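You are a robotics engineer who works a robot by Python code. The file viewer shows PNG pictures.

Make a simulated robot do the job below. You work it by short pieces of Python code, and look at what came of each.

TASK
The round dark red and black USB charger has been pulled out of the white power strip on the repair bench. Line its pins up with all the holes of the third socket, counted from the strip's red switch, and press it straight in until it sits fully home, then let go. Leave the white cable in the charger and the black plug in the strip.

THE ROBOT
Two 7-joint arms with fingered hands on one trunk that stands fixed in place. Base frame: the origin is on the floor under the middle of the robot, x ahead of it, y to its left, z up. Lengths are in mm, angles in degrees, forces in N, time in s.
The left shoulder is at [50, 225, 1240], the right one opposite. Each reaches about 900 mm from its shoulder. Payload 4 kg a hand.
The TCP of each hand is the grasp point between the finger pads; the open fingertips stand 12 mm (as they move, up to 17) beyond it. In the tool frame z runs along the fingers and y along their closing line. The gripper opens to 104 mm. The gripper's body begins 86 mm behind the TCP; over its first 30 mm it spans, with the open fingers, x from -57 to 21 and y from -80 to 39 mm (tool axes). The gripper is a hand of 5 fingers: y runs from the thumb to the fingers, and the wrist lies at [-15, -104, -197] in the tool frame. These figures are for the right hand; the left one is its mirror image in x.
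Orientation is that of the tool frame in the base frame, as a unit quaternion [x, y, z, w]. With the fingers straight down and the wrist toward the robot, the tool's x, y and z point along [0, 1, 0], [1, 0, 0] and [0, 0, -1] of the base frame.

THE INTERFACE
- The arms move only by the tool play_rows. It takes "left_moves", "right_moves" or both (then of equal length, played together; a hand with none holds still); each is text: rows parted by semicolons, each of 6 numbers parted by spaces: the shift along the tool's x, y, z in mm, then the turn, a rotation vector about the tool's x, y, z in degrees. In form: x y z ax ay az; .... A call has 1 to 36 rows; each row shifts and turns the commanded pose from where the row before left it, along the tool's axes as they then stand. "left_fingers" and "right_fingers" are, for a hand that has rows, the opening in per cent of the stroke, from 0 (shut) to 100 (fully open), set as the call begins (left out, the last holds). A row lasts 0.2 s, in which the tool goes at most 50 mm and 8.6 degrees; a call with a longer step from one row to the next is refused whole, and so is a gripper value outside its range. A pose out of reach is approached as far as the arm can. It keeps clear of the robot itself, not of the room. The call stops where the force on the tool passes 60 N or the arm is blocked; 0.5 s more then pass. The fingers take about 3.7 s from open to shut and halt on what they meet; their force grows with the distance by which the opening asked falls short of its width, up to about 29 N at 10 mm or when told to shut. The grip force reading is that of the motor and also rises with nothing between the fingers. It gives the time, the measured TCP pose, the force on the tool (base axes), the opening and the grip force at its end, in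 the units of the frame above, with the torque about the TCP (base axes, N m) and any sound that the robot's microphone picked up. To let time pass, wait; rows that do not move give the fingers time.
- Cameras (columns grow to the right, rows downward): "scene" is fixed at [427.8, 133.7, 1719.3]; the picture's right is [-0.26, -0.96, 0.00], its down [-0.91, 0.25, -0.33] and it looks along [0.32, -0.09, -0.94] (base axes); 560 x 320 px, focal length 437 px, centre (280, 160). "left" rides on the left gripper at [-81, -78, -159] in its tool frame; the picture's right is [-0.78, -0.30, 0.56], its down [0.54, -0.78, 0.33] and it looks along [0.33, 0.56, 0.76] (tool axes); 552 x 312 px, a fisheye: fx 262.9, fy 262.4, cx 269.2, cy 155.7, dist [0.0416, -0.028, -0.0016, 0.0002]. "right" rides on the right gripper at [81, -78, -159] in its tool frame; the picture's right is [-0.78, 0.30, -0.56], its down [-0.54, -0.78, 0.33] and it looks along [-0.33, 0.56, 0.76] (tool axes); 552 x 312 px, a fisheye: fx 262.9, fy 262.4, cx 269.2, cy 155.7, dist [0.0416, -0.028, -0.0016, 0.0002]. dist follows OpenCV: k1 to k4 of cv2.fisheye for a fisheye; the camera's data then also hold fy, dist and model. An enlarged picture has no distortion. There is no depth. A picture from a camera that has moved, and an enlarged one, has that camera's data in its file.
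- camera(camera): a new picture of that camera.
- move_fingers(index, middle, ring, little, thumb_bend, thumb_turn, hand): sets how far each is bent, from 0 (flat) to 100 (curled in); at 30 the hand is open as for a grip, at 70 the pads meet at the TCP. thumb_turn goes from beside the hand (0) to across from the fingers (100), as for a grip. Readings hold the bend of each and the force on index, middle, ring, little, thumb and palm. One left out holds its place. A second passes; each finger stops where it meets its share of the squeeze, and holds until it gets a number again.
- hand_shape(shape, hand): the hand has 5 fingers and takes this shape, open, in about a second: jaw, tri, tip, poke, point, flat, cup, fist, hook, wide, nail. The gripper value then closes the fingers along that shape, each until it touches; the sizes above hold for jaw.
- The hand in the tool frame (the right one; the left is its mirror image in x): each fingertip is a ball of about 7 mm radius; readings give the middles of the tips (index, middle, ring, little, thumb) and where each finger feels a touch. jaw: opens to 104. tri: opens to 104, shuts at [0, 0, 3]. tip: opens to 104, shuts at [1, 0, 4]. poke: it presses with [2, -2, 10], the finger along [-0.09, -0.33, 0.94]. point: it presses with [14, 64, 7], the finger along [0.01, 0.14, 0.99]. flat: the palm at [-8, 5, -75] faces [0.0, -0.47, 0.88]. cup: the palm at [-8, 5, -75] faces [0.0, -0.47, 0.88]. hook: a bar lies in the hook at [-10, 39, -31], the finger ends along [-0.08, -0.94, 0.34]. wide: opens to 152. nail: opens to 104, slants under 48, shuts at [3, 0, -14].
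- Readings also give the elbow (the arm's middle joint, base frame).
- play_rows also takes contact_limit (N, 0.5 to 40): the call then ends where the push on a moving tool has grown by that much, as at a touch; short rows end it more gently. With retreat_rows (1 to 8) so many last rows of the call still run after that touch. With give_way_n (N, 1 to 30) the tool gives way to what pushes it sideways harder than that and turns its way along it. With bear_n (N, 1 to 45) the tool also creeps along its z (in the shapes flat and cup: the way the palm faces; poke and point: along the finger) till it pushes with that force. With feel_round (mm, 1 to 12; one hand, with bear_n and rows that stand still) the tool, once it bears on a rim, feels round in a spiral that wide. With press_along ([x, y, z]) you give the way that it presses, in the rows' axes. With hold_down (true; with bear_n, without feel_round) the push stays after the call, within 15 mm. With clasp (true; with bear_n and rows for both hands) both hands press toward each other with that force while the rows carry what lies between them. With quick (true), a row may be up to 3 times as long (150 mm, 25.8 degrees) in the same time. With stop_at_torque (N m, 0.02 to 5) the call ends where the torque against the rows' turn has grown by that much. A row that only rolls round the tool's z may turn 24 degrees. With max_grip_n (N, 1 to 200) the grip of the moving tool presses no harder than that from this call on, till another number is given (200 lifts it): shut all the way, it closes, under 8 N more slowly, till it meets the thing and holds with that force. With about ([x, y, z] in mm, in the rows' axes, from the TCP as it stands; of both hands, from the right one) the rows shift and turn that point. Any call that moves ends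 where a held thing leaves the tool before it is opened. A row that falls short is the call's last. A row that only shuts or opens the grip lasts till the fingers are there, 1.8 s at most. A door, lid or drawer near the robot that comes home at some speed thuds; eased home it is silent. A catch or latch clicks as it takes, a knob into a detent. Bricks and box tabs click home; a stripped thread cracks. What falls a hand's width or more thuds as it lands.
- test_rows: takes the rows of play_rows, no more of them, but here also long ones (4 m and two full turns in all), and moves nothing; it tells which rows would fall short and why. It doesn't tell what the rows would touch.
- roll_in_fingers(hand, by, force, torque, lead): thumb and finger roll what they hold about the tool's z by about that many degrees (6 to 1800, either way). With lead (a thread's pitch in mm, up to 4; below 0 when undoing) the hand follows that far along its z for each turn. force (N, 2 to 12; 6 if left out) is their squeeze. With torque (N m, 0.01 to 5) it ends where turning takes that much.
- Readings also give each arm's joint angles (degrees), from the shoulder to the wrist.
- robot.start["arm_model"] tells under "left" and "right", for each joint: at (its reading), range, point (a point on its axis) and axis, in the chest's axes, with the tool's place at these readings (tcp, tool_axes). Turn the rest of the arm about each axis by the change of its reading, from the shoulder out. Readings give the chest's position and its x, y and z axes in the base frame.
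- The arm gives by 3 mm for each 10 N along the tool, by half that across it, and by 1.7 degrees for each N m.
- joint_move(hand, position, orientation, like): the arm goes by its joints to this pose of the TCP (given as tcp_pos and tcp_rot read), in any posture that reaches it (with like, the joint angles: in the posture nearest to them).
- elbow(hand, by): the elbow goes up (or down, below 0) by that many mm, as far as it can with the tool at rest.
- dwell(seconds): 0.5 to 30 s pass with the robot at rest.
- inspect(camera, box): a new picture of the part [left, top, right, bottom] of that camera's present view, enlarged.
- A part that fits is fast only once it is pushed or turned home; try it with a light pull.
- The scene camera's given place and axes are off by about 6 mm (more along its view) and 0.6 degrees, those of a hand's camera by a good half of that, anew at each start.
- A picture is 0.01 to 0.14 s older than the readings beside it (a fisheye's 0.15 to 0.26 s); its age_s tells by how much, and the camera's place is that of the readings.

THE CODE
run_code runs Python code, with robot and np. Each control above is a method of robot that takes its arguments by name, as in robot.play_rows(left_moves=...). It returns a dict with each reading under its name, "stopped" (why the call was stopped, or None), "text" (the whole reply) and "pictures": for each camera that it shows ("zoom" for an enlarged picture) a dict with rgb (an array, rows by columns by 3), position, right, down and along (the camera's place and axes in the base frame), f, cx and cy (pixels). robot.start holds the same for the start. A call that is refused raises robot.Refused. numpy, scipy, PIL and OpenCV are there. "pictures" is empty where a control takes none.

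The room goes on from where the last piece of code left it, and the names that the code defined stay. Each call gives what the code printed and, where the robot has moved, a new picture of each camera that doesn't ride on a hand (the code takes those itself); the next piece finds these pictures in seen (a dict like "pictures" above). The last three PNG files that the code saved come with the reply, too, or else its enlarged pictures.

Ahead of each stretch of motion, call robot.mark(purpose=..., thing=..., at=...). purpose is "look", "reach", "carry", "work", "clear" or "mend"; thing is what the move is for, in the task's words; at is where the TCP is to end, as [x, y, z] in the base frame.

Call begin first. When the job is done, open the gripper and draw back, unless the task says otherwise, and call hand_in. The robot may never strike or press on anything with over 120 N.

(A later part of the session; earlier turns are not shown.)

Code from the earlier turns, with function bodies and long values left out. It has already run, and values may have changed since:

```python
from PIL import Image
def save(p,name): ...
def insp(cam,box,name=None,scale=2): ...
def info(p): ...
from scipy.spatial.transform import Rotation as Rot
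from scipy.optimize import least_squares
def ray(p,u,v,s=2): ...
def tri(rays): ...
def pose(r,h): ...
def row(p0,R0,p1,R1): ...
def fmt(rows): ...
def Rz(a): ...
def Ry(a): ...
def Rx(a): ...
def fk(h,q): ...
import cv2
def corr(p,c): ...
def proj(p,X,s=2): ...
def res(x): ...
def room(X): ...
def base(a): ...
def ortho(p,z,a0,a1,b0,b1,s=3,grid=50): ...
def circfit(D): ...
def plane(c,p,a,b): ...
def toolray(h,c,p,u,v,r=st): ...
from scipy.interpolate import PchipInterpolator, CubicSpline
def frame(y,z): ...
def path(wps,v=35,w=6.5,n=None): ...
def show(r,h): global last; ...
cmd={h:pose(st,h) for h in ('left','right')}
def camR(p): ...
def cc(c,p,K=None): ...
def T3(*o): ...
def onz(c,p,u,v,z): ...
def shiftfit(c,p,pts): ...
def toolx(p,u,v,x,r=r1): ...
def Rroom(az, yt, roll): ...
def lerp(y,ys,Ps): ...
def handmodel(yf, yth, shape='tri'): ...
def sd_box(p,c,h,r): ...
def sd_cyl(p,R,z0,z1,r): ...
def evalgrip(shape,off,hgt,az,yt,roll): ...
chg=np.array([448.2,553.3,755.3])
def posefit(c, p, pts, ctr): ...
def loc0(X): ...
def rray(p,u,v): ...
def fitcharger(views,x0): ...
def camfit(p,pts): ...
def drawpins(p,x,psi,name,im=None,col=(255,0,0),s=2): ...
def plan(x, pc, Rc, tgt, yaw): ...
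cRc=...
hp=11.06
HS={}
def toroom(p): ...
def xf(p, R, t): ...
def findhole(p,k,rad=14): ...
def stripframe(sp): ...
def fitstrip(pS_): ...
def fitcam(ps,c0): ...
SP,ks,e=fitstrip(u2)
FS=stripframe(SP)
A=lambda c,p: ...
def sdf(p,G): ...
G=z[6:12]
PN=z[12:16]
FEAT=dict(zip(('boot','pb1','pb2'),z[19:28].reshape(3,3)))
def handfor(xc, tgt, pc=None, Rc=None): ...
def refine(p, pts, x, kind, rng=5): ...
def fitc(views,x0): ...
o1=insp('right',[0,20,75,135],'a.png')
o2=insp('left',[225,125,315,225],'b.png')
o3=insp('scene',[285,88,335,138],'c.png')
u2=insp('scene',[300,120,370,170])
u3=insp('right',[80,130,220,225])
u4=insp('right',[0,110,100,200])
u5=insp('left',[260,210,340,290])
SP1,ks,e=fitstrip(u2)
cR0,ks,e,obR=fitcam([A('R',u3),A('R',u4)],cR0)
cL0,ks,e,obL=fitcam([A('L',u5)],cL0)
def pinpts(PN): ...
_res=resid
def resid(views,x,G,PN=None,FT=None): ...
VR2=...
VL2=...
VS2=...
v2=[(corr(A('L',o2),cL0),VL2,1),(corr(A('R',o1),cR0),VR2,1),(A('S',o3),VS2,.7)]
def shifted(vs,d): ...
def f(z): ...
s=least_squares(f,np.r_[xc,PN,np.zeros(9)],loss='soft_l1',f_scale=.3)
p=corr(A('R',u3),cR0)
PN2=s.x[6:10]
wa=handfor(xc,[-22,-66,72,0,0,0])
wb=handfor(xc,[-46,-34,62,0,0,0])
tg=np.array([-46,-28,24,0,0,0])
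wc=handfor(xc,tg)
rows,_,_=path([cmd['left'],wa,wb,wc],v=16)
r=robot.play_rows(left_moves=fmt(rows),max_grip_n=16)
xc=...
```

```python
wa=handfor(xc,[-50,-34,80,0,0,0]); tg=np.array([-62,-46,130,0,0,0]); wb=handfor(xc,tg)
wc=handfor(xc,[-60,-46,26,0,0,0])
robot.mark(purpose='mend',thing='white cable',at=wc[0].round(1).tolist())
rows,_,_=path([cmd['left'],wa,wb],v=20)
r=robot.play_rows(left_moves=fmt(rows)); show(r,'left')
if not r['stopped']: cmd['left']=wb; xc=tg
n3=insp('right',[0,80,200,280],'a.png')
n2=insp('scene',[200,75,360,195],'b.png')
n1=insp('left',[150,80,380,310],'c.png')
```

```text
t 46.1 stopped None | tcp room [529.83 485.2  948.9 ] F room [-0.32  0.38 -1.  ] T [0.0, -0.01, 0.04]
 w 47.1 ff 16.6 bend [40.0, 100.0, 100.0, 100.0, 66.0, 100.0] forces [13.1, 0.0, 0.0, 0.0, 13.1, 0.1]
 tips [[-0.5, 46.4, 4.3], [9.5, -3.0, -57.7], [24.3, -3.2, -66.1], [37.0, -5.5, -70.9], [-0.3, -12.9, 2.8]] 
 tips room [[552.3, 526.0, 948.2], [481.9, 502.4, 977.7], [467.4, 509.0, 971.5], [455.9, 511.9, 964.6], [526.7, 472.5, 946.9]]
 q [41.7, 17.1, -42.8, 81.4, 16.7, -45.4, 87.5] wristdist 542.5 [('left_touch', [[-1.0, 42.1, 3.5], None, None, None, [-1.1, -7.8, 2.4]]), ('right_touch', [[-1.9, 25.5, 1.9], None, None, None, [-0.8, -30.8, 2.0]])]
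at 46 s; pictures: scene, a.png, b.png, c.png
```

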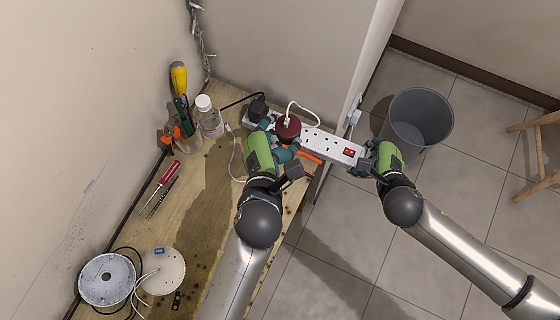

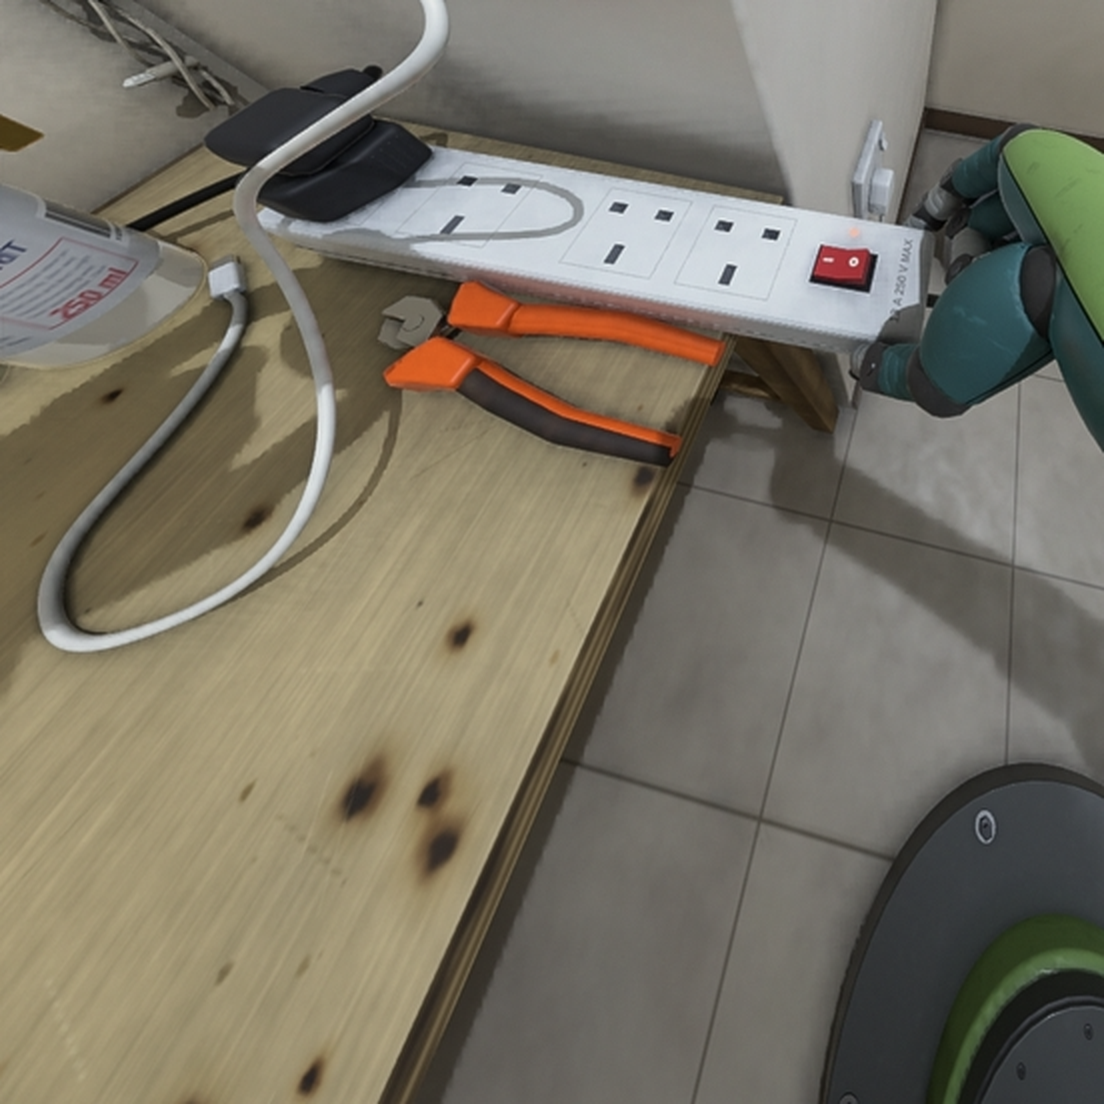

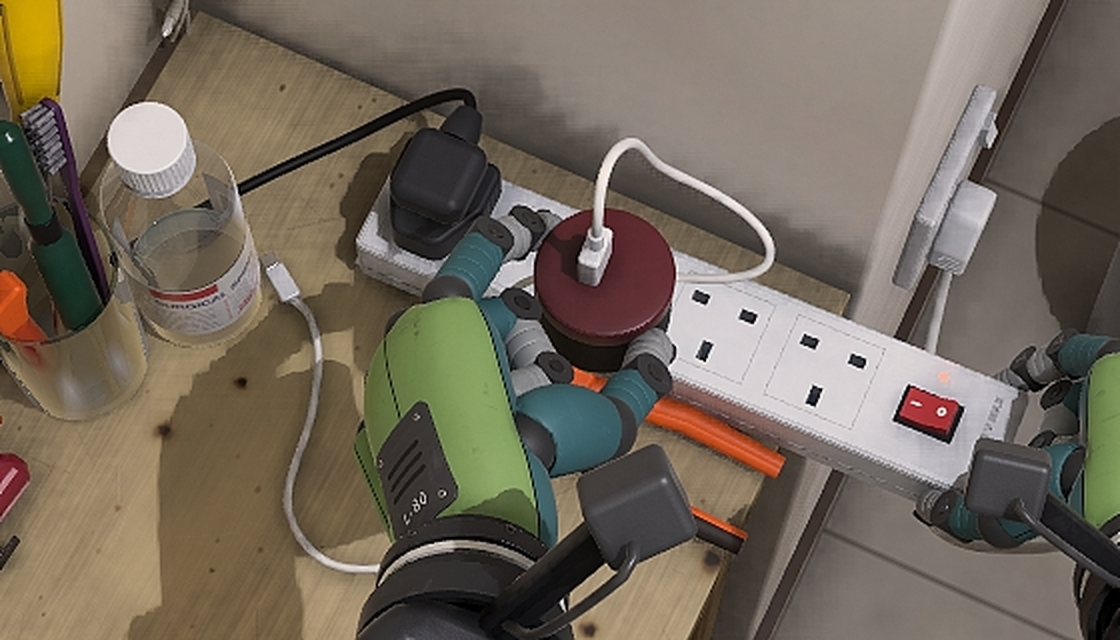

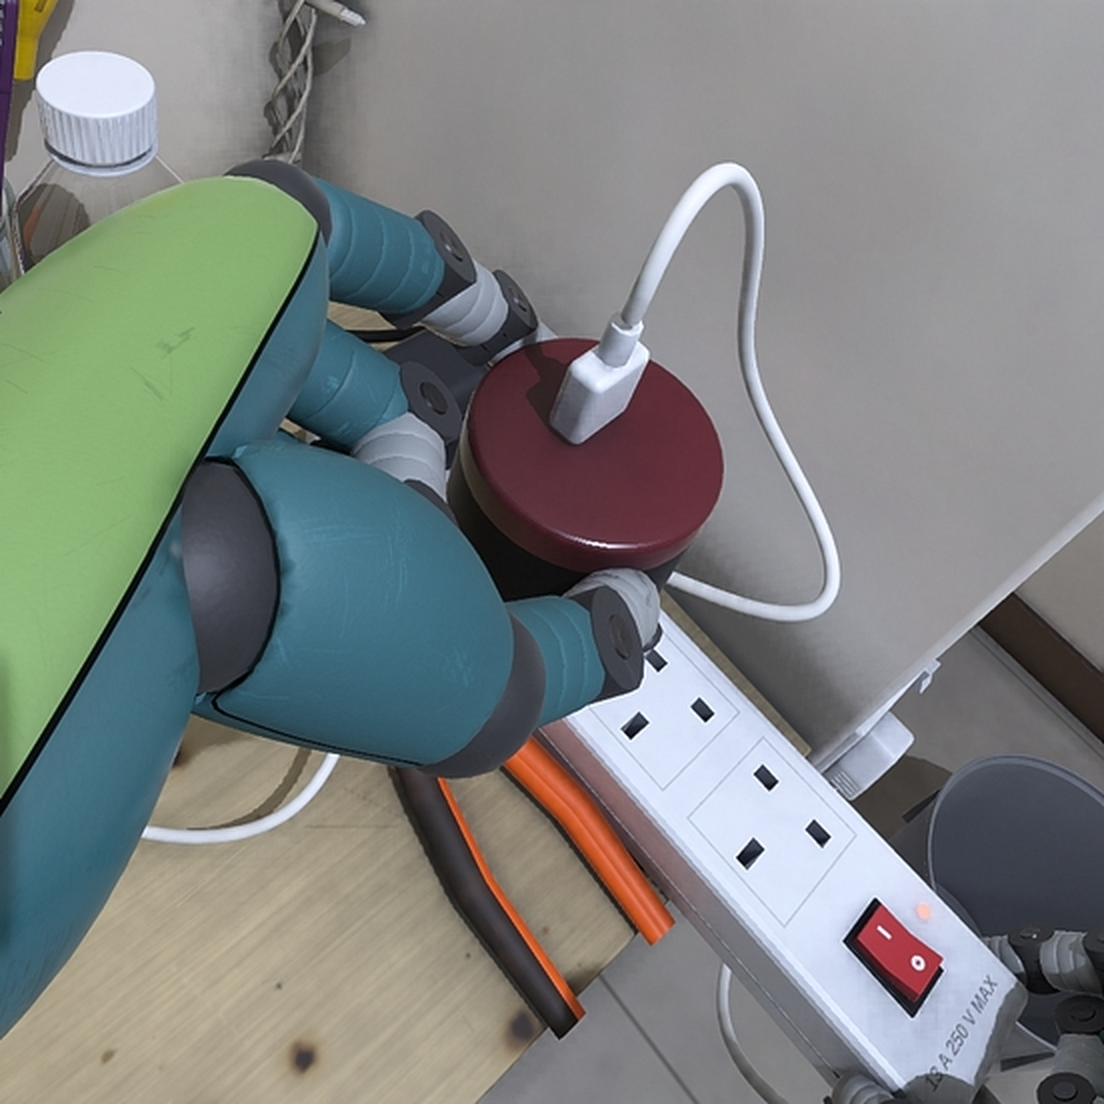

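```python
import time
rest=np.array([(447.6,557,821.4),(447.4,556.8,828),(450.9,558,841),(459.4,560,845.4),(470.3,560,841.6),(482.7,559,827),(494,555.5,811),(502,548,800),(509,535,787),(513,520,777),(514,509,771),(511,497,765),(504,487.5,760),(495,488,757.3)]+[(a,b,756.7) for a,b in [(491,504),(496,535),(506,565),(509.6,590),(504,611),(481,621.5),(454,619),(431,616.5),(409.6,625),(397,646),(394,673),(402,700),(427,712),(450,702),(473,683.5),(504,670),(523,674.6),(546,676)]])
s_=np.r_[0,np.cumsum(np.linalg.norm(np.diff(rest,axis=0),axis=1))]; NS=44
nodes=CubicSpline(s_,rest)(np.linspace(0,s_[-1],NS+1)); E0=np.diff(nodes,axis=0); ds=s_[-1]/NS; print(s_[-1],ds)
SUB=3; Wm=np.array([[1 if i<j//SUB else ((j%SUB+1)/SUB if i==j//SUB else 0) for i in range(NS)] for j in range(NS*SUB)])
mass=np.full(NS*SUB,ds/SUB); mass[-5:]*=3
S0=np.array([605,546,789.25])
def env(p,c):
    d=np.stack([p[:,2]-755,665-p[:,0],sd_box(FS[0].inv().apply(p-S0),[0,-62,-25],[27.5,148,25],3),sd_box(p,[603,604,800],[22,21,26],6),
      sd_box(p,[556,520,755],[24,14,19],4),sd_box(p,[556,548,755],[10,14,13],4),sd_box(p,[575,465,755],[6,45,13],5),sd_box(p,[537,465,755],[6,45,13],5),
      np.hypot(p[:,0]-539,p[:,1]-692)-20,sd_cyl(p-c,25.3,1,39,3)]); return d.min(0)-1.7
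def skew(v):
    K=np.zeros(v.shape[:-1]+(3,3)); K[...,0,1]=-v[...,2];K[...,0,2]=v[...,1];K[...,1,0]=v[...,2];K[...,1,2]=-v[...,0];K[...,2,0]=-v[...,1];K[...,2,1]=v[...,0]; return K
Lap=np.kron(2*np.eye(NS)-np.eye(NS,k=1)-np.eye(NS,k=-1)-np.diag(np.r_[np.zeros(NS-1),1]),np.eye(3))
bootrel=rest[0]-chg
def step(Rs,Pp,c,Rb,Lg,mu,iters=14):
    k=Lg**3/ds; kc=60.
    for it in range(iters):
        E=Rs.apply(E0); p=c+Rb.apply(bootrel)+Wm@E
        dd=env(np.concatenate([p,p+[.05,0,0],p+[0,.05,0],p+[0,0,.05]]),c).reshape(4,-1); d=dd[0]; n=(dd[1:]-d).T/.05
        lam=kc*.15*np.logaddexp(0,-d/.15); kn=kc/(1+np.exp(np.clip((d-.6)/.3,-40,40)))
        u=p-Pp; u-=n*(u*n).sum(1)[:,None]; kt=mu*np.minimum(lam,250)/np.sqrt((u*u).sum(1)+.03**2)
        F=lam[:,None]*n-kt[:,None]*u; F[:,2]-=mass
        nn=n[:,:,None]*n[:,None,:]; K=kn[:,None,None]*nn+kt[:,None,None]*(np.eye(3)-nn)+.02*np.eye(3)
        J=(-Wm[:,:,None,None]*skew(E)[None]).transpose(0,2,1,3).reshape(len(p),3,-1)
        w=(Rs*Rot.concatenate([Rb,Rs[:-1]]).inv()).as_rotvec(); g=k*(w-np.r_[w[1:],np.zeros((1,3))])
        Jf=J.reshape(-1,3*NS); dw=np.linalg.solve(k*Lap+Jf.T@(K@J).reshape(-1,3*NS),Jf.T@F.ravel()-g.ravel())
        m=np.abs(Jf@dw).max(); dw*=min(1,4/m); Rs=Rot.from_rotvec(dw.reshape(-1,3))*Rs
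        if m<.05: break
    return Rs,c+Rb.apply(bootrel)+Wm@Rs.apply(E0)
def run(state,wps,Lg,mu,h=5):
    Rs,Pp,c=state; out=[]
    for w in wps:
        w=np.array(w,float); n=max(1,int(np.linalg.norm(w-c)/h))
        for ci in list(np.linspace(c,w,n+1)[1:])+[w]: Rs,Pp=step(Rs,Pp,ci,Rot.identity(),Lg,mu)
        c=w; out.append(Pp)
    return (Rs,Pp,c),out
sp=lambda *v: FS[0].apply(np.array(v,float))+S0
hist=[chg+[-8,0,22],chg+[8,0,64],sp(-55,3,50),sp(1,3,34),sp(6,2,24),sp(-16,-22,22),sp(-25,-58,22),sp(-22,-76,128),sp(-12,-84,80),sp(-4,-84,34),sp(-22,-66,72),sp(-46,-34,62),sp(-46,-28,24),sp(-50,-34,80),sp(-62,-46,130)]
init=(Rot.identity(NS),rest[0]+Wm@E0,chg)
def overlay(p,Ps,cols):
    im=cv2.resize(p['rgb'],None,fx=2,fy=2)
    for Pp,col in zip(Ps,cols):
        ok=(base(Pp)-p['position'])@p['along']>30
        cv2.polylines(im,[proj(p,base(Pp[ok])).astype(np.int32)],False,col,2,cv2.LINE_AA)
    return im
t0=time.time(); SIM={}
for Lg in (110,160):
    SIM[Lg,1.0]=run(init,hist,Lg,1.0); print(time.time()-t0)
cols=[(255,0,0),(0,200,0),(0,100,255),(255,0,255)]
Ps=[v[1][-1] for v in SIM.values()]
Image.fromarray(overlay(corr(n3,cRc),Ps,cols)).save('a.png'); Image.fromarray(overlay(cc('S',n2),Ps,cols)).save('b.png')
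```

```text
646.3637381144674 14.690084957146986
1.800140142440796
3.435685157775879
at 46 s; pictures: a.png, b.png
```

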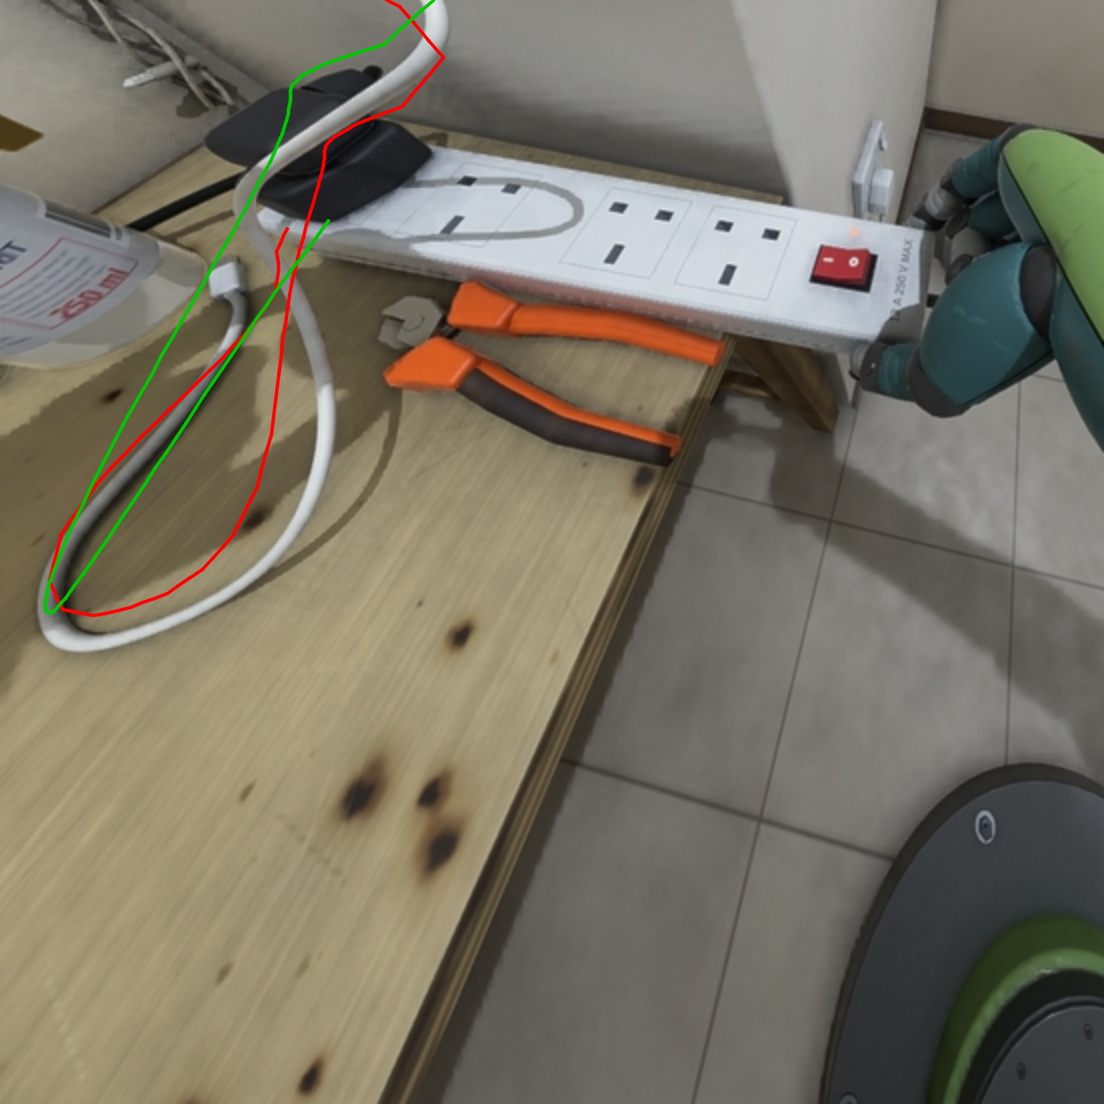

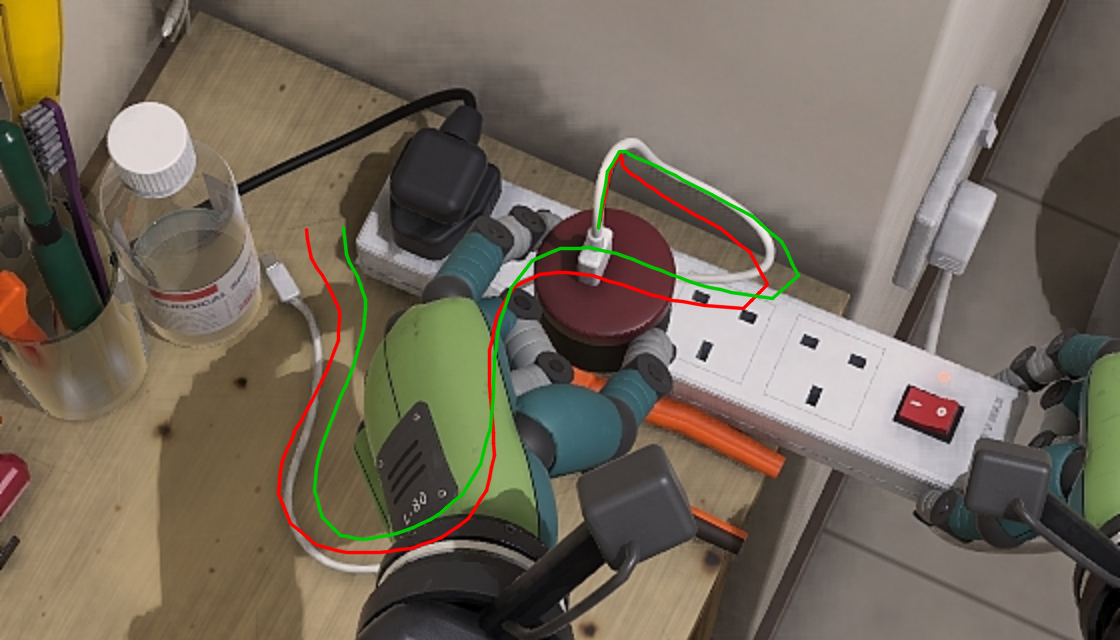

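```python
def clear(Pp):
    q=FS[0].inv().apply(Pp-S0)[28:]; q=q[(q[:,2]>-2)&(q[:,2]<30)]
    if not len(q): return 99
    return round(float(np.hypot(q[:,0],q[:,1]).min()))
PAR=[(90,1.0),(105,.7),(105,1.5),(120,1.0)]
for k in PAR:
    SIM[k]=run(init,hist,*k); print(k,[clear(SIM[k][1][i]) for i in (3,4,6,9,12)])
fin=[sp(0,0,26),sp(0,0,8)]
plans={'A':[sp(-60,-46,26)],'B':[sp(-90,-95,110),sp(-90,-95,26)],'C':[sp(-110,-60,110),sp(-110,-60,20)],'D':[sp(-60,-100,120),sp(-60,-100,26)],
 'E':[sp(-130,-100,100),sp(-130,-100,10),sp(-80,-60,26)],'F':[sp(-90,-95,110),sp(-90,-95,26),sp(-60,0,26)],'G':[sp(-90,-95,110),sp(-90,-95,26),sp(0,-80,26)],'H':[sp(0,0,120)],'I':[sp(10,30,125),sp(10,30,60)]}
t0=time.time(); OUT={}
for n_,w in plans.items():
    OUT[n_]=[run(SIM[k][0],w+fin,*k)[1] for k in PAR]; print(n_,[(clear(o[-2]),clear(o[-1])) for o in OUT[n_]],round(time.time()-t0))
def topview(Ps,title):
    im=np.full((360,360,3),255,np.uint8); T=lambda q:(np.c_[(q[:,0]+190),(130-q[:,1])]*1.35).astype(np.int32)
    cv2.polylines(im,[T(np.array([[-27,86],[27,86],[27,-210],[-27,-210]]))],True,(0,0,0)); cv2.circle(im,tuple(T(np.zeros((1,2)))[0].tolist()),int(27*1.35),(120,0,0))
    for Pp,c in zip(Ps,cols): cv2.polylines(im,[T(FS[0].inv().apply(Pp-S0))],False,c,1,cv2.LINE_AA)
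    cv2.putText(im,title,(5,20),0,.7,(0,0,0),2); return im
ims=[topview([o[-1] for o in OUT[n_]],n_) for n_ in plans]
Image.fromarray(np.vstack([np.hstack(ims[i:i+3]) for i in (0,3,6)])).save('a.png')
```

```text
(90, 1.0) [7, 7, 5, 22, 24]
(105, 0.7) [18, 19, 13, 16, 11]
(105, 1.5) [16, 15, 11, 20, 21]
(120, 1.0) [20, 20, 22, 13, 7]
A [(13, 13), (6, 6), (16, 15), (3, 3)] 2
B [(56, 56), (49, 48), (52, 55), (34, 34)] 4
C [(55, 55), (43, 42), (53, 53), (1, 2)] 7
D [(53, 53), (6, 6), (59, 58), (3, 3)] 9
E [(53, 53), (71, 70), (46, 46), (72, 72)] 13
F [(44, 47), (39, 41), (43, 43), (42, 41)] 15
G [(50, 50), (2, 2), (50, 50), (3, 3)] 18
H [(5, 5), (14, 14), (6, 7), (19, 19)] 20
I [(4, 5), (12, 12), (6, 7), (18, 18)] 22
at 46 s; pictures: a.png
```

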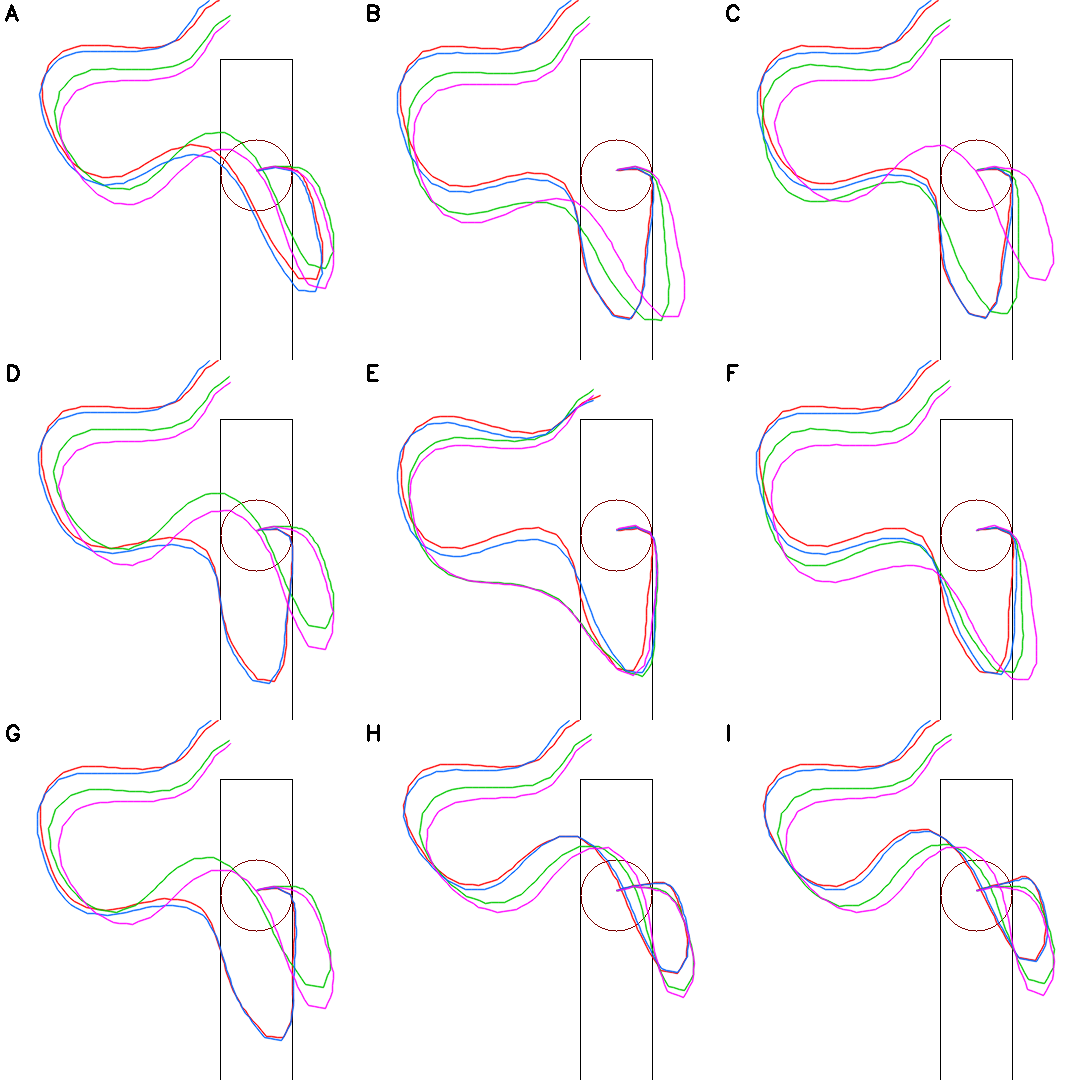

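```python
way=[(-115,-90,112),(-130,-100,60),(-128,-98,14)]; way2=[(-80,-60,28),(-30,-18,29),(0.5,0,28)]
print([[clear(o) for o in run(SIM[k][0],[sp(*w) for w in way+way2]+[sp(0,0,8)],*k)[1][-2:]] for k in PAR])
W1=[handfor(xc,list(w)+[0,0,0]) for w in way]; W2=[handfor(xc,list(w)+[0,0,0]) for w in way2]
rowsA,_,_=path([cmd['left']]+W1,v=22); rowsB,_,_=path([W1[-1]]+W2,v=15)
print(len(rowsA),len(rowsB),robot.test_rows(left_moves=fmt(rowsA+rowsB))['text'].split('\n')[0])
robot.mark(purpose='mend',thing='white cable',at=W1[-1][0].round(1).tolist())
r=robot.play_rows(left_moves=fmt(rowsA)); show(r,'left')
if not r['stopped']:
    cmd['left']=W1[-1]; xc=np.r_[way[-1],0,0,0].astype(float)
    robot.mark(purpose='carry',thing='round dark red and black USB charger',at=W2[-1][0].round(1).tolist())
    r=robot.play_rows(left_moves=fmt(rowsB)); show(r,'left')
    if not r['stopped']: cmd['left']=W2[-1]; xc=np.r_[way2[-1],0,0,0].astype(float)
n3=insp('right',[0,110,100,200],'a.png')
n2=insp('scene',[235,85,335,165],'b.png')
n1=insp('left',[150,80,380,310],'c.png')
```

```text
[[51, 51], [41, 40], [43, 45], [72, 72]]
11 14 every row is in reach
t 48.6 stopped None | tcp room [464.82 429.67 832.5 ] F room [ 0.45  0.25 -0.9 ] T [-0.02, 0.02, -0.01]
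 w 47.1 ff 16.1 bend [40.0, 100.0, 100.0, 100.0, 66.0, 100.0] forces [13.1, 0.0, 0.1, 0.0, 13.0, 0.0]
 tips [[-0.5, 46.4, 4.3], [9.5, -3.0, -57.7], [24.3, -3.2, -66.1], [37.0, -5.5, -70.9], [0.1, -13.1, 3.1]] 
 tips room [[487.3, 470.5, 831.8], [416.8, 447.0, 861.3], [402.4, 453.5, 855.0], [390.9, 456.5, 848.1], [461.6, 416.8, 830.0]]
 q [24.5, 18.9, -43.0, 86.7, 1.6, -36.5, 95.3] wristdist 521.5 [('left_touch', [[-1.5, 41.4, 2.7], None, None, None, [-1.2, -7.3, 3.2]]), ('right_touch', [[-2.3, 25.1, 3.3], None, None, None, [-0.7, -30.5, 2.7]])]
t 51.8 stopped None | tcp room [591.53 533.83 846.5 ] F room [ 0.48  1.59 -0.4 ] T [-0.04, 0.0, 0.02]
 w 46.9 ff 15.9 bend [40.0, 100.0, 100.0, 100.0, 66.0, 100.0] forces [13.1, 0.0, 0.0, 0.1, 13.1, 0.0]
 tips [[-0.5, 46.4, 4.3], [9.5, -3.0, -57.7], [24.3, -3.2, -66.1], [37.0, -5.5, -70.9], [-0.9, -12.6, 3.1]] 
 tips room [[614.0, 574.7, 845.8], [543.6, 551.1, 875.3], [529.1, 557.6, 869.1], [517.6, 560.5, 862.2], [589.1, 521.2, 844.8]]
 q [52.0, 6.4, -52.3, 39.9, 27.5, -18.2, 79.6] wristdist 653.9 [('left_touch', [[-1.2, 42.0, 2.6], None, None, None, [-1.4, -7.8, 3.8]]), ('right_touch', [[-1.9, 25.2, 3.3], None, None, None, [-1.7, -30.6, 2.1]])]
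at 52 s; pictures: scene, a.png, b.png, c.png
```

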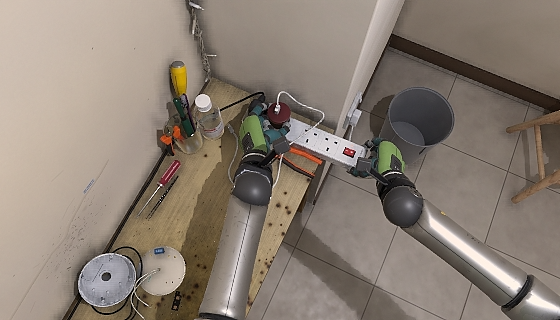

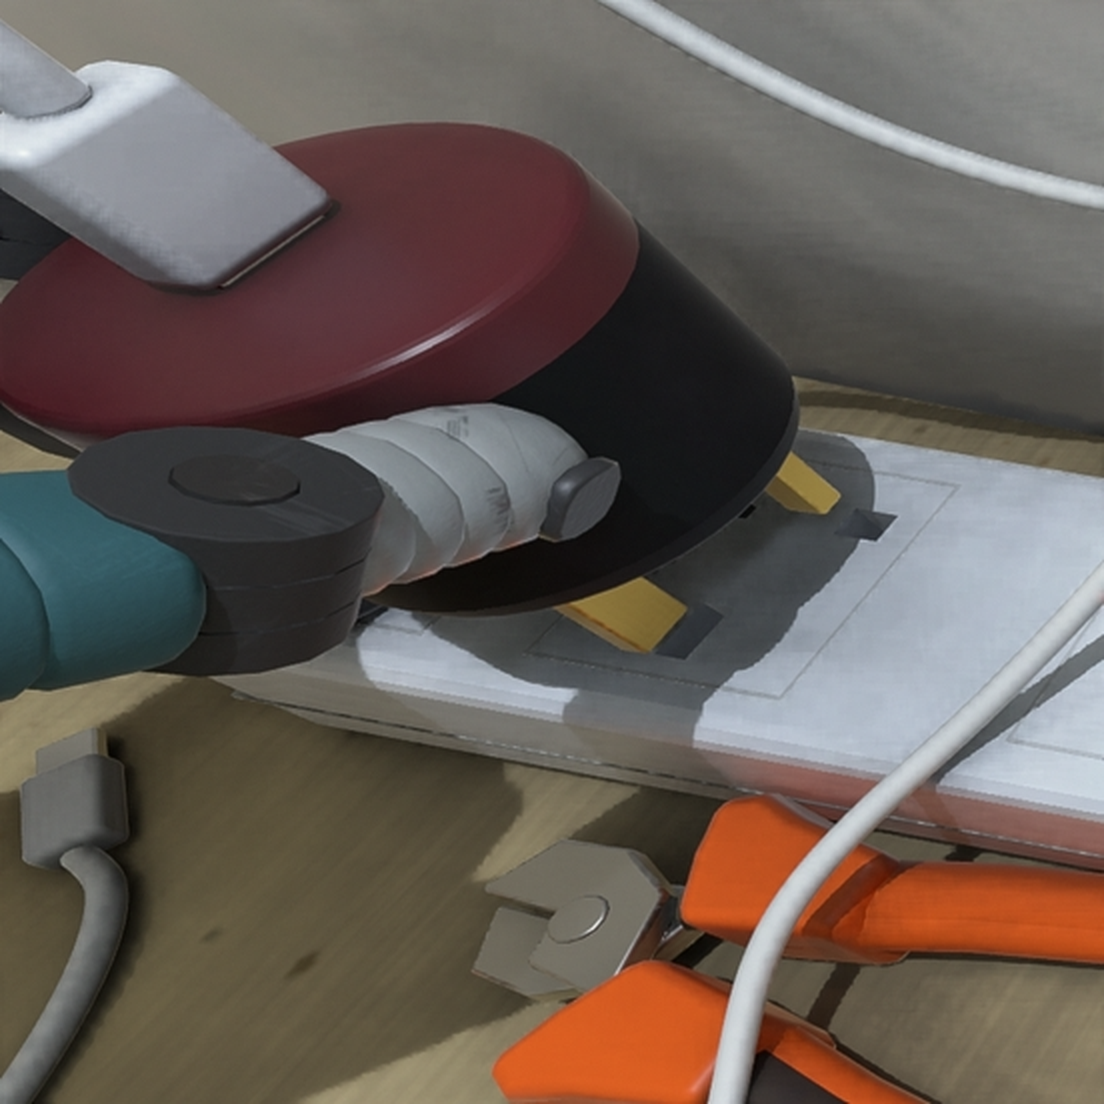

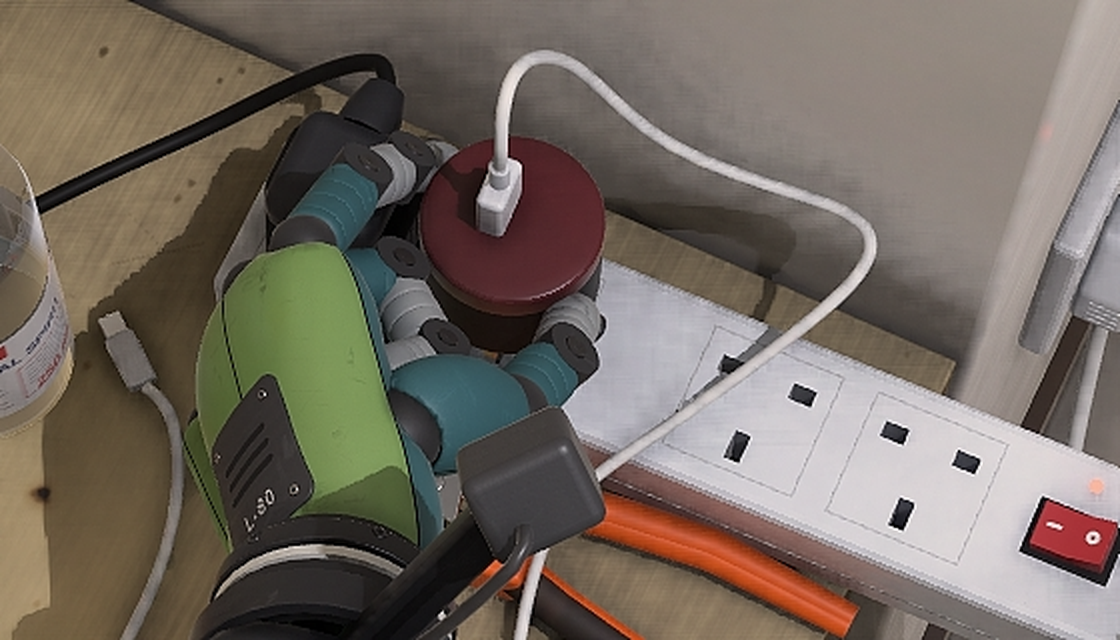

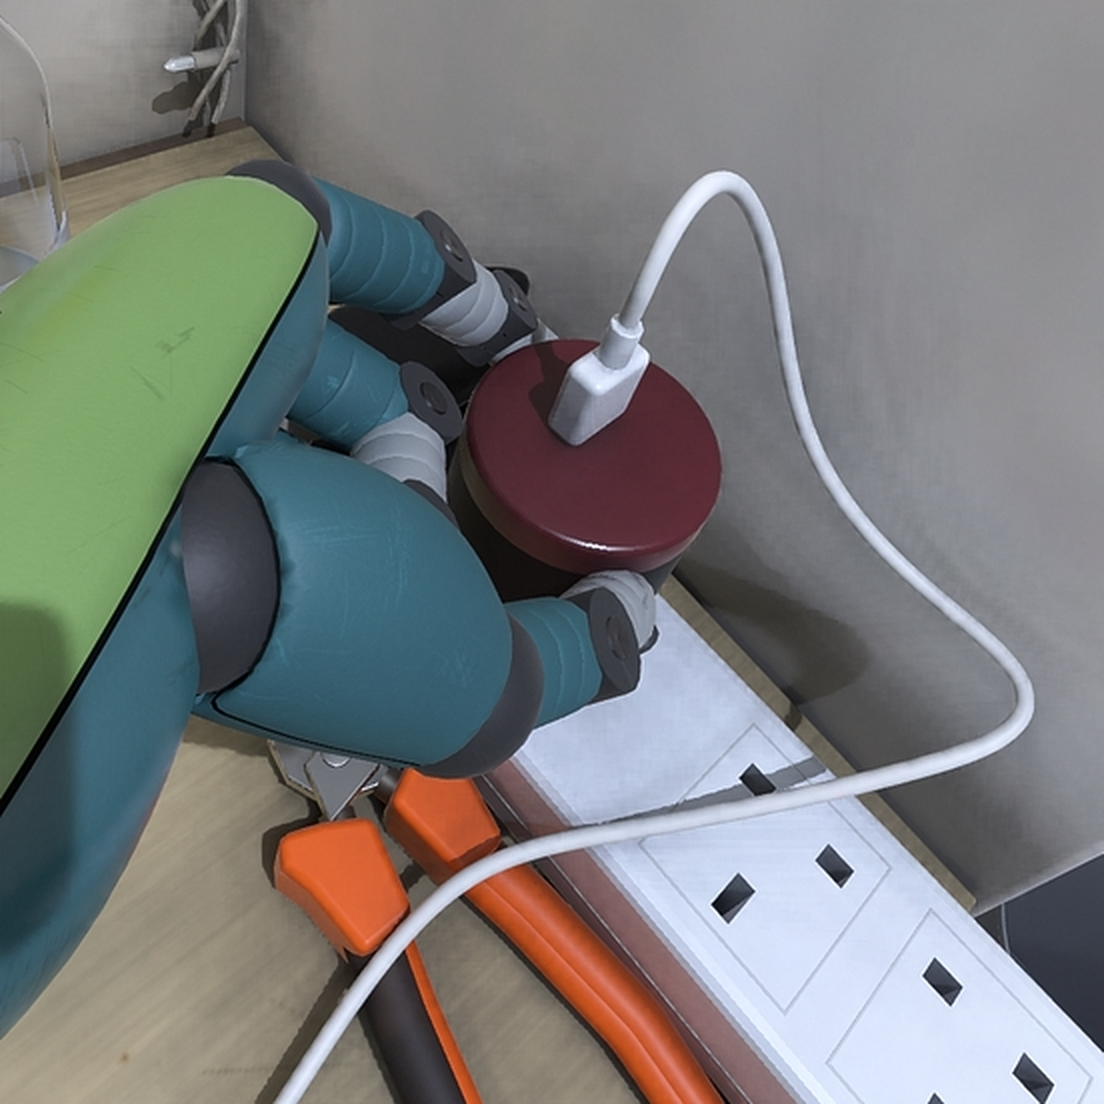

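```python
def tie():
    global SP,FS,cR0,cL0
    u2=insp('scene',[275,105,355,165]); SP,ks,e=fitstrip(u2); print('strip',SP,ks,round(e,2)); FS=stripframe(SP)
    u3=insp('right',[80,130,220,225]); u4=insp('right',[0,110,100,200]); u5=insp('left',[270,215,400,312])
    cR0,ks,e,_=fitcam([A('R',u3)],cR0); print('R',cR0,ks,round(e,2))
    cL0,ks,e,_=fitcam([A('L',u5)],np.array([3,0,-1,-.28,.3,0])); print('L',cL0,ks,round(e,2))
tie()
o1=insp('right',[35,135,85,180],'a.png')
o2=insp('left',[225,125,315,225],'b.png')
o3=insp('scene',[255,92,305,138],'c.png')
p=corr(A('R',o1),cR0)
print(proj(p,HS['E3']+np.array([[4.55,-2.27,0],[-4.55,-2.27,0]])),proj(p,HS['R3']+np.array([[2.55,-3.55,0],[-2.55,-3.55,0]])))
```

```text
strip [604.85 545.72   1.67] ['E2', 'R2', 'E1', 'L1', 'R1'] 0.26
R [ 2.62 -3.   -3.31  0.14  0.09  0.02] ['E2', 'R2', 'E1', 'L1', 'R1'] 0.35
L [ 2.52  0.93 -2.7  -0.41  0.18 -0.19] ['E2', 'R2', 'E1', 'L1', 'R1'] 0.39
[[489.73 644.11]
 [380.61 764.88]] [[880.1  428.62]
 [828.81 488.59]]
at 52 s; pictures: a.png, b.png, c.png
```

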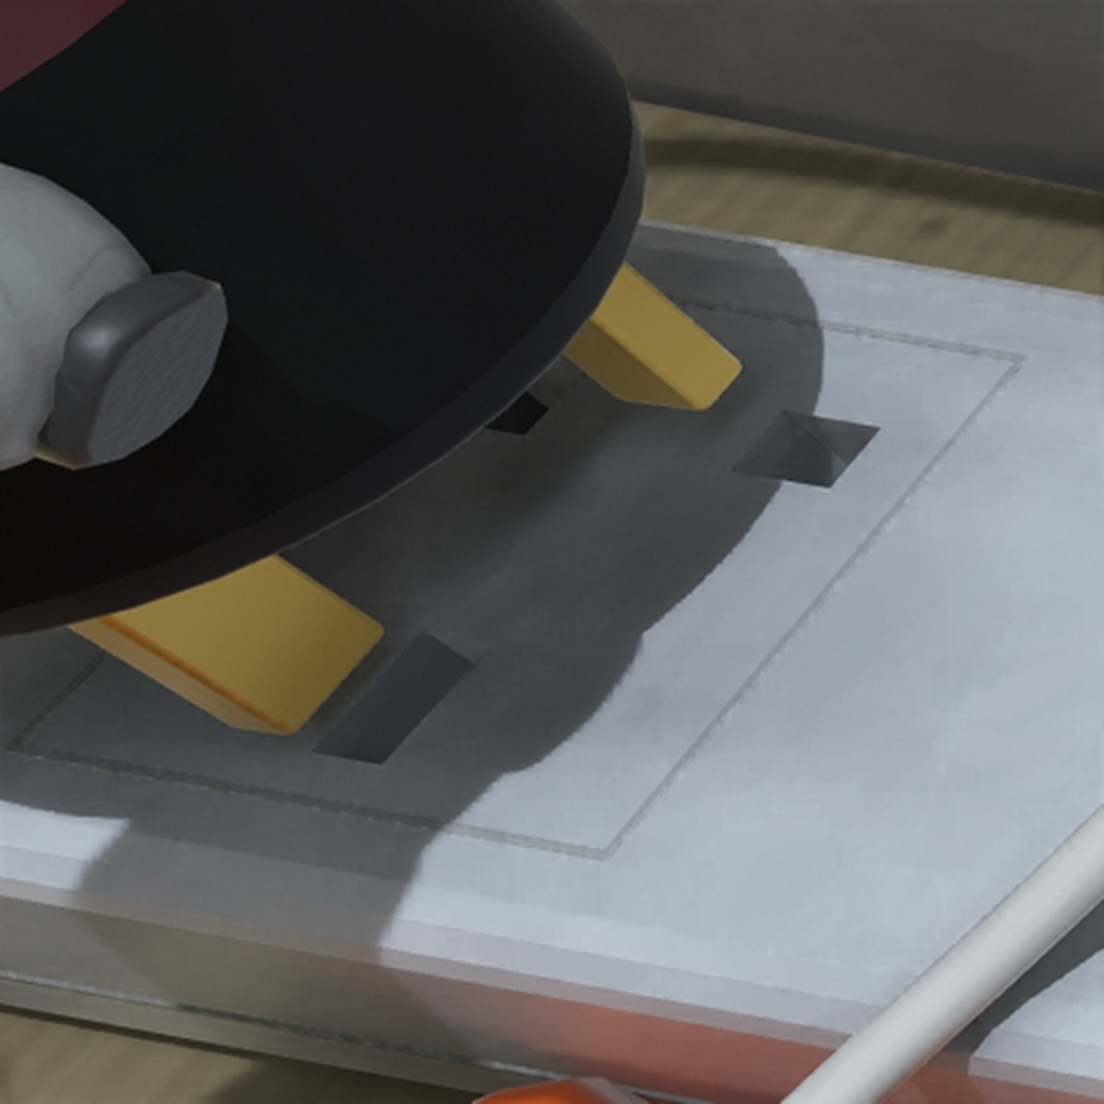

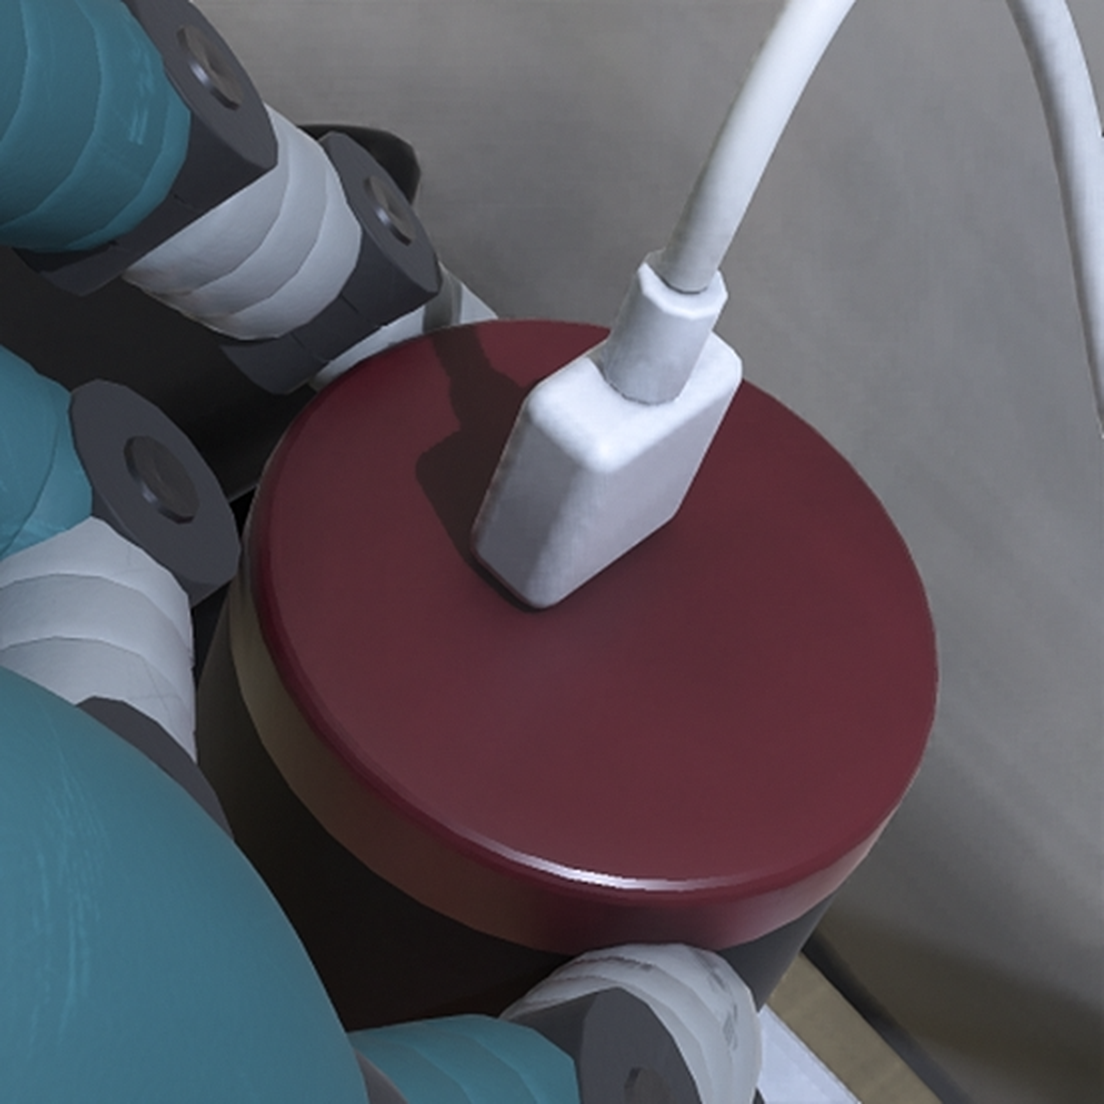

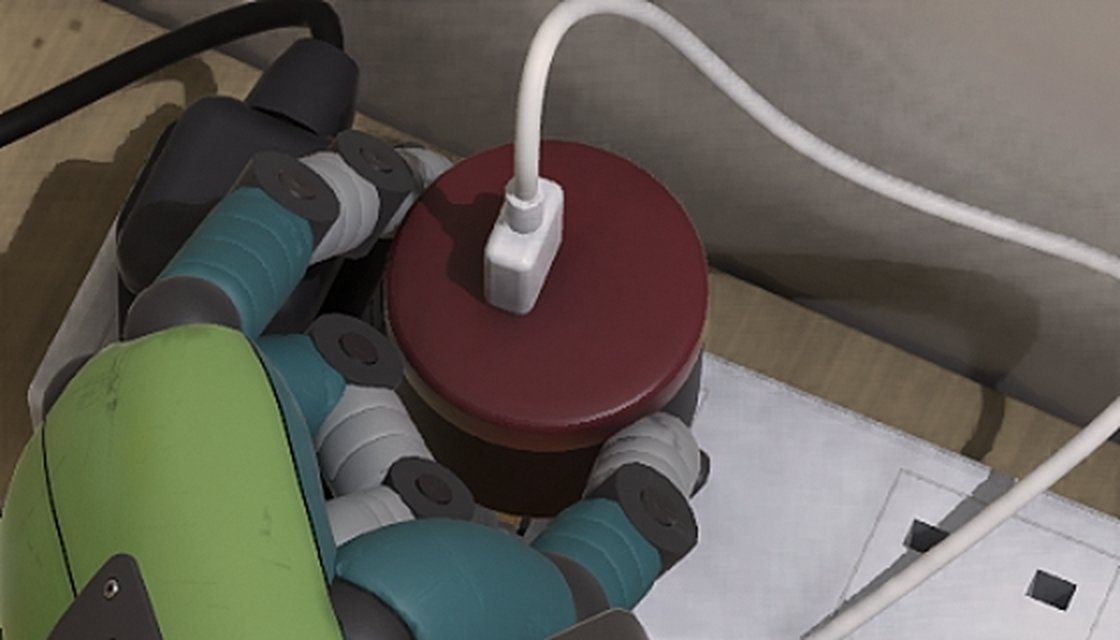

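```python
VRp={'e0':(231,729),'e1':(290,737),'e2':(385,632),'r0':(626,405),'r1':(703,412),'r2':(743,369)}
VR={'sil':[(30,268),(290,142),(370,125),(440,122),(500,128),(550,146),(615,195),(690,266),(765,344)],'seam':[(637,240),(625,285),(585,336),(535,378),(495,402)],'pb1':(215,290),'pb2':(336,204)}
VL={'sil':[(255,495),(280,435),(322,388),(382,350),(450,326),(520,320),(595,325),(765,393),(815,432),(868,488),(912,562),(935,638),(937,695),(918,768),(877,836),(832,900),(795,955),(765,1000),(218,640)],
    'seam':[(231,648),(254,722),(299,792),(359,857),(434,909),(494,936),(545,949),(735,946),(785,925),(815,906)],'boot':(683,285),'pb1':(545,606),'pb2':(673,520)}
VS={'sil':[(388,285),(398,232),(430,182),(470,154),(505,143),(570,141),(620,155),(665,188),(697,238),(708,295),(440,478),(490,507),(550,514)],'seam':[(420,392),(470,432),(530,451),(575,451)],'boot':(524,195),'pb1':(524,314)}
v3=[(corr(A('L',o2),cL0),VL,1),(corr(A('R',n3),cR0),VR,1),(A('S',o3),VS,1),(corr(A('R',o1),cR0),VRp,1.5)]
for p,D,w in v3[:3]:
    for k in ('sil','seam'): D[k]=refine(p,D[k],xc,k,4)
def f(z):
    d3=np.r_[z[10:13],0,0,0,z[13:16],0,0,0]
    return np.r_[resid(shifted(v3,d3),z[:6],G,z[6:10]),z[10:16]*.8,resid(shifted(v2,z[22:31]),z[16:22],G,z[6:10]),z[22:31]*.2,(z[6:10]-[-1,22.3,17.7,0])*[.3,.05,.05,.1]]
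s=least_squares(f,np.r_[xc,PN2,np.zeros(6),-21.7,-75.2,127.4,-.75,-1.16,-1.23,np.zeros(9)],loss='soft_l1',f_scale=.3); print(s.x,s.fun.std())
for v in shifted(v3,np.r_[s.x[10:13],0,0,0,s.x[13:16],0,0,0]): print(resid([v],s.x[:6],G,s.x[6:10]))
PN=s.x[6:10]; xc=s.x[:6]
R_=Rot.from_rotvec(xc[3:],degrees=True)
for k,L in (('E3',PN[1]),('L3',PN[2]),('R3',PN[2])): print(k,R_.apply(Rz(PN[3]).apply(HS[k]+[PN[0],0,-L]))+xc[:3]-HS[k])
```

```text
[ -0.26   1.77  24.74   0.6    1.1    1.56  -0.73  20.91  16.92   1.29  -0.54   0.72  -0.13  -0.94  -0.09  -0.19 -22.04 -75.88 127.49  -1.14  -1.21
  -1.01  -0.54  -0.26  -0.31   1.35   1.42   0.68  -0.52  -0.91  -0.32] 0.18310614126100194
[ 0.22  0.15  0.12  0.01 -0.1  -0.21 -0.13 -0.04  0.02  0.01  0.05  0.09  0.07  0.04  0.27 -0.14 -0.07  0.13 -0.21  0.05 -0.01 -0.03 -0.08 -0.1
 -0.11 -0.09 -0.02  0.02  0.06  0.06 -0.    0.06  0.04 -0.29 -0.07 -0.06  0.13 -0.  ]
[-0.   -0.08 -0.06 -0.04 -0.08 -0.02 -0.    0.   -0.12  0.02 -0.01 -0.04 -0.02  0.72 -0.14  0.07  0.04 -0.06  0.08  0.11]
[ 0.16  0.37 -0.07 -0.2  -0.05  0.01  0.06  0.11  0.07  0.11 -0.47 -0.05 -0.03  0.03  0.03 -0.01  0.04  0.15  0.08  0.08  0.16 -0.02  0.07]
[-0.06 -0.   -0.02  0.17  0.01  0.08  0.12  0.13  0.21 -0.87 -0.04 -0.54  0.37 -0.23 -0.06  0.21  0.05  0.18]
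E3 [-1.38  1.4   4.06]
L3 [-1.89  2.45  7.76]
R3 [-0.79  2.48  7.51]
at 52 s; pictures: none, as the robot has not moved
```

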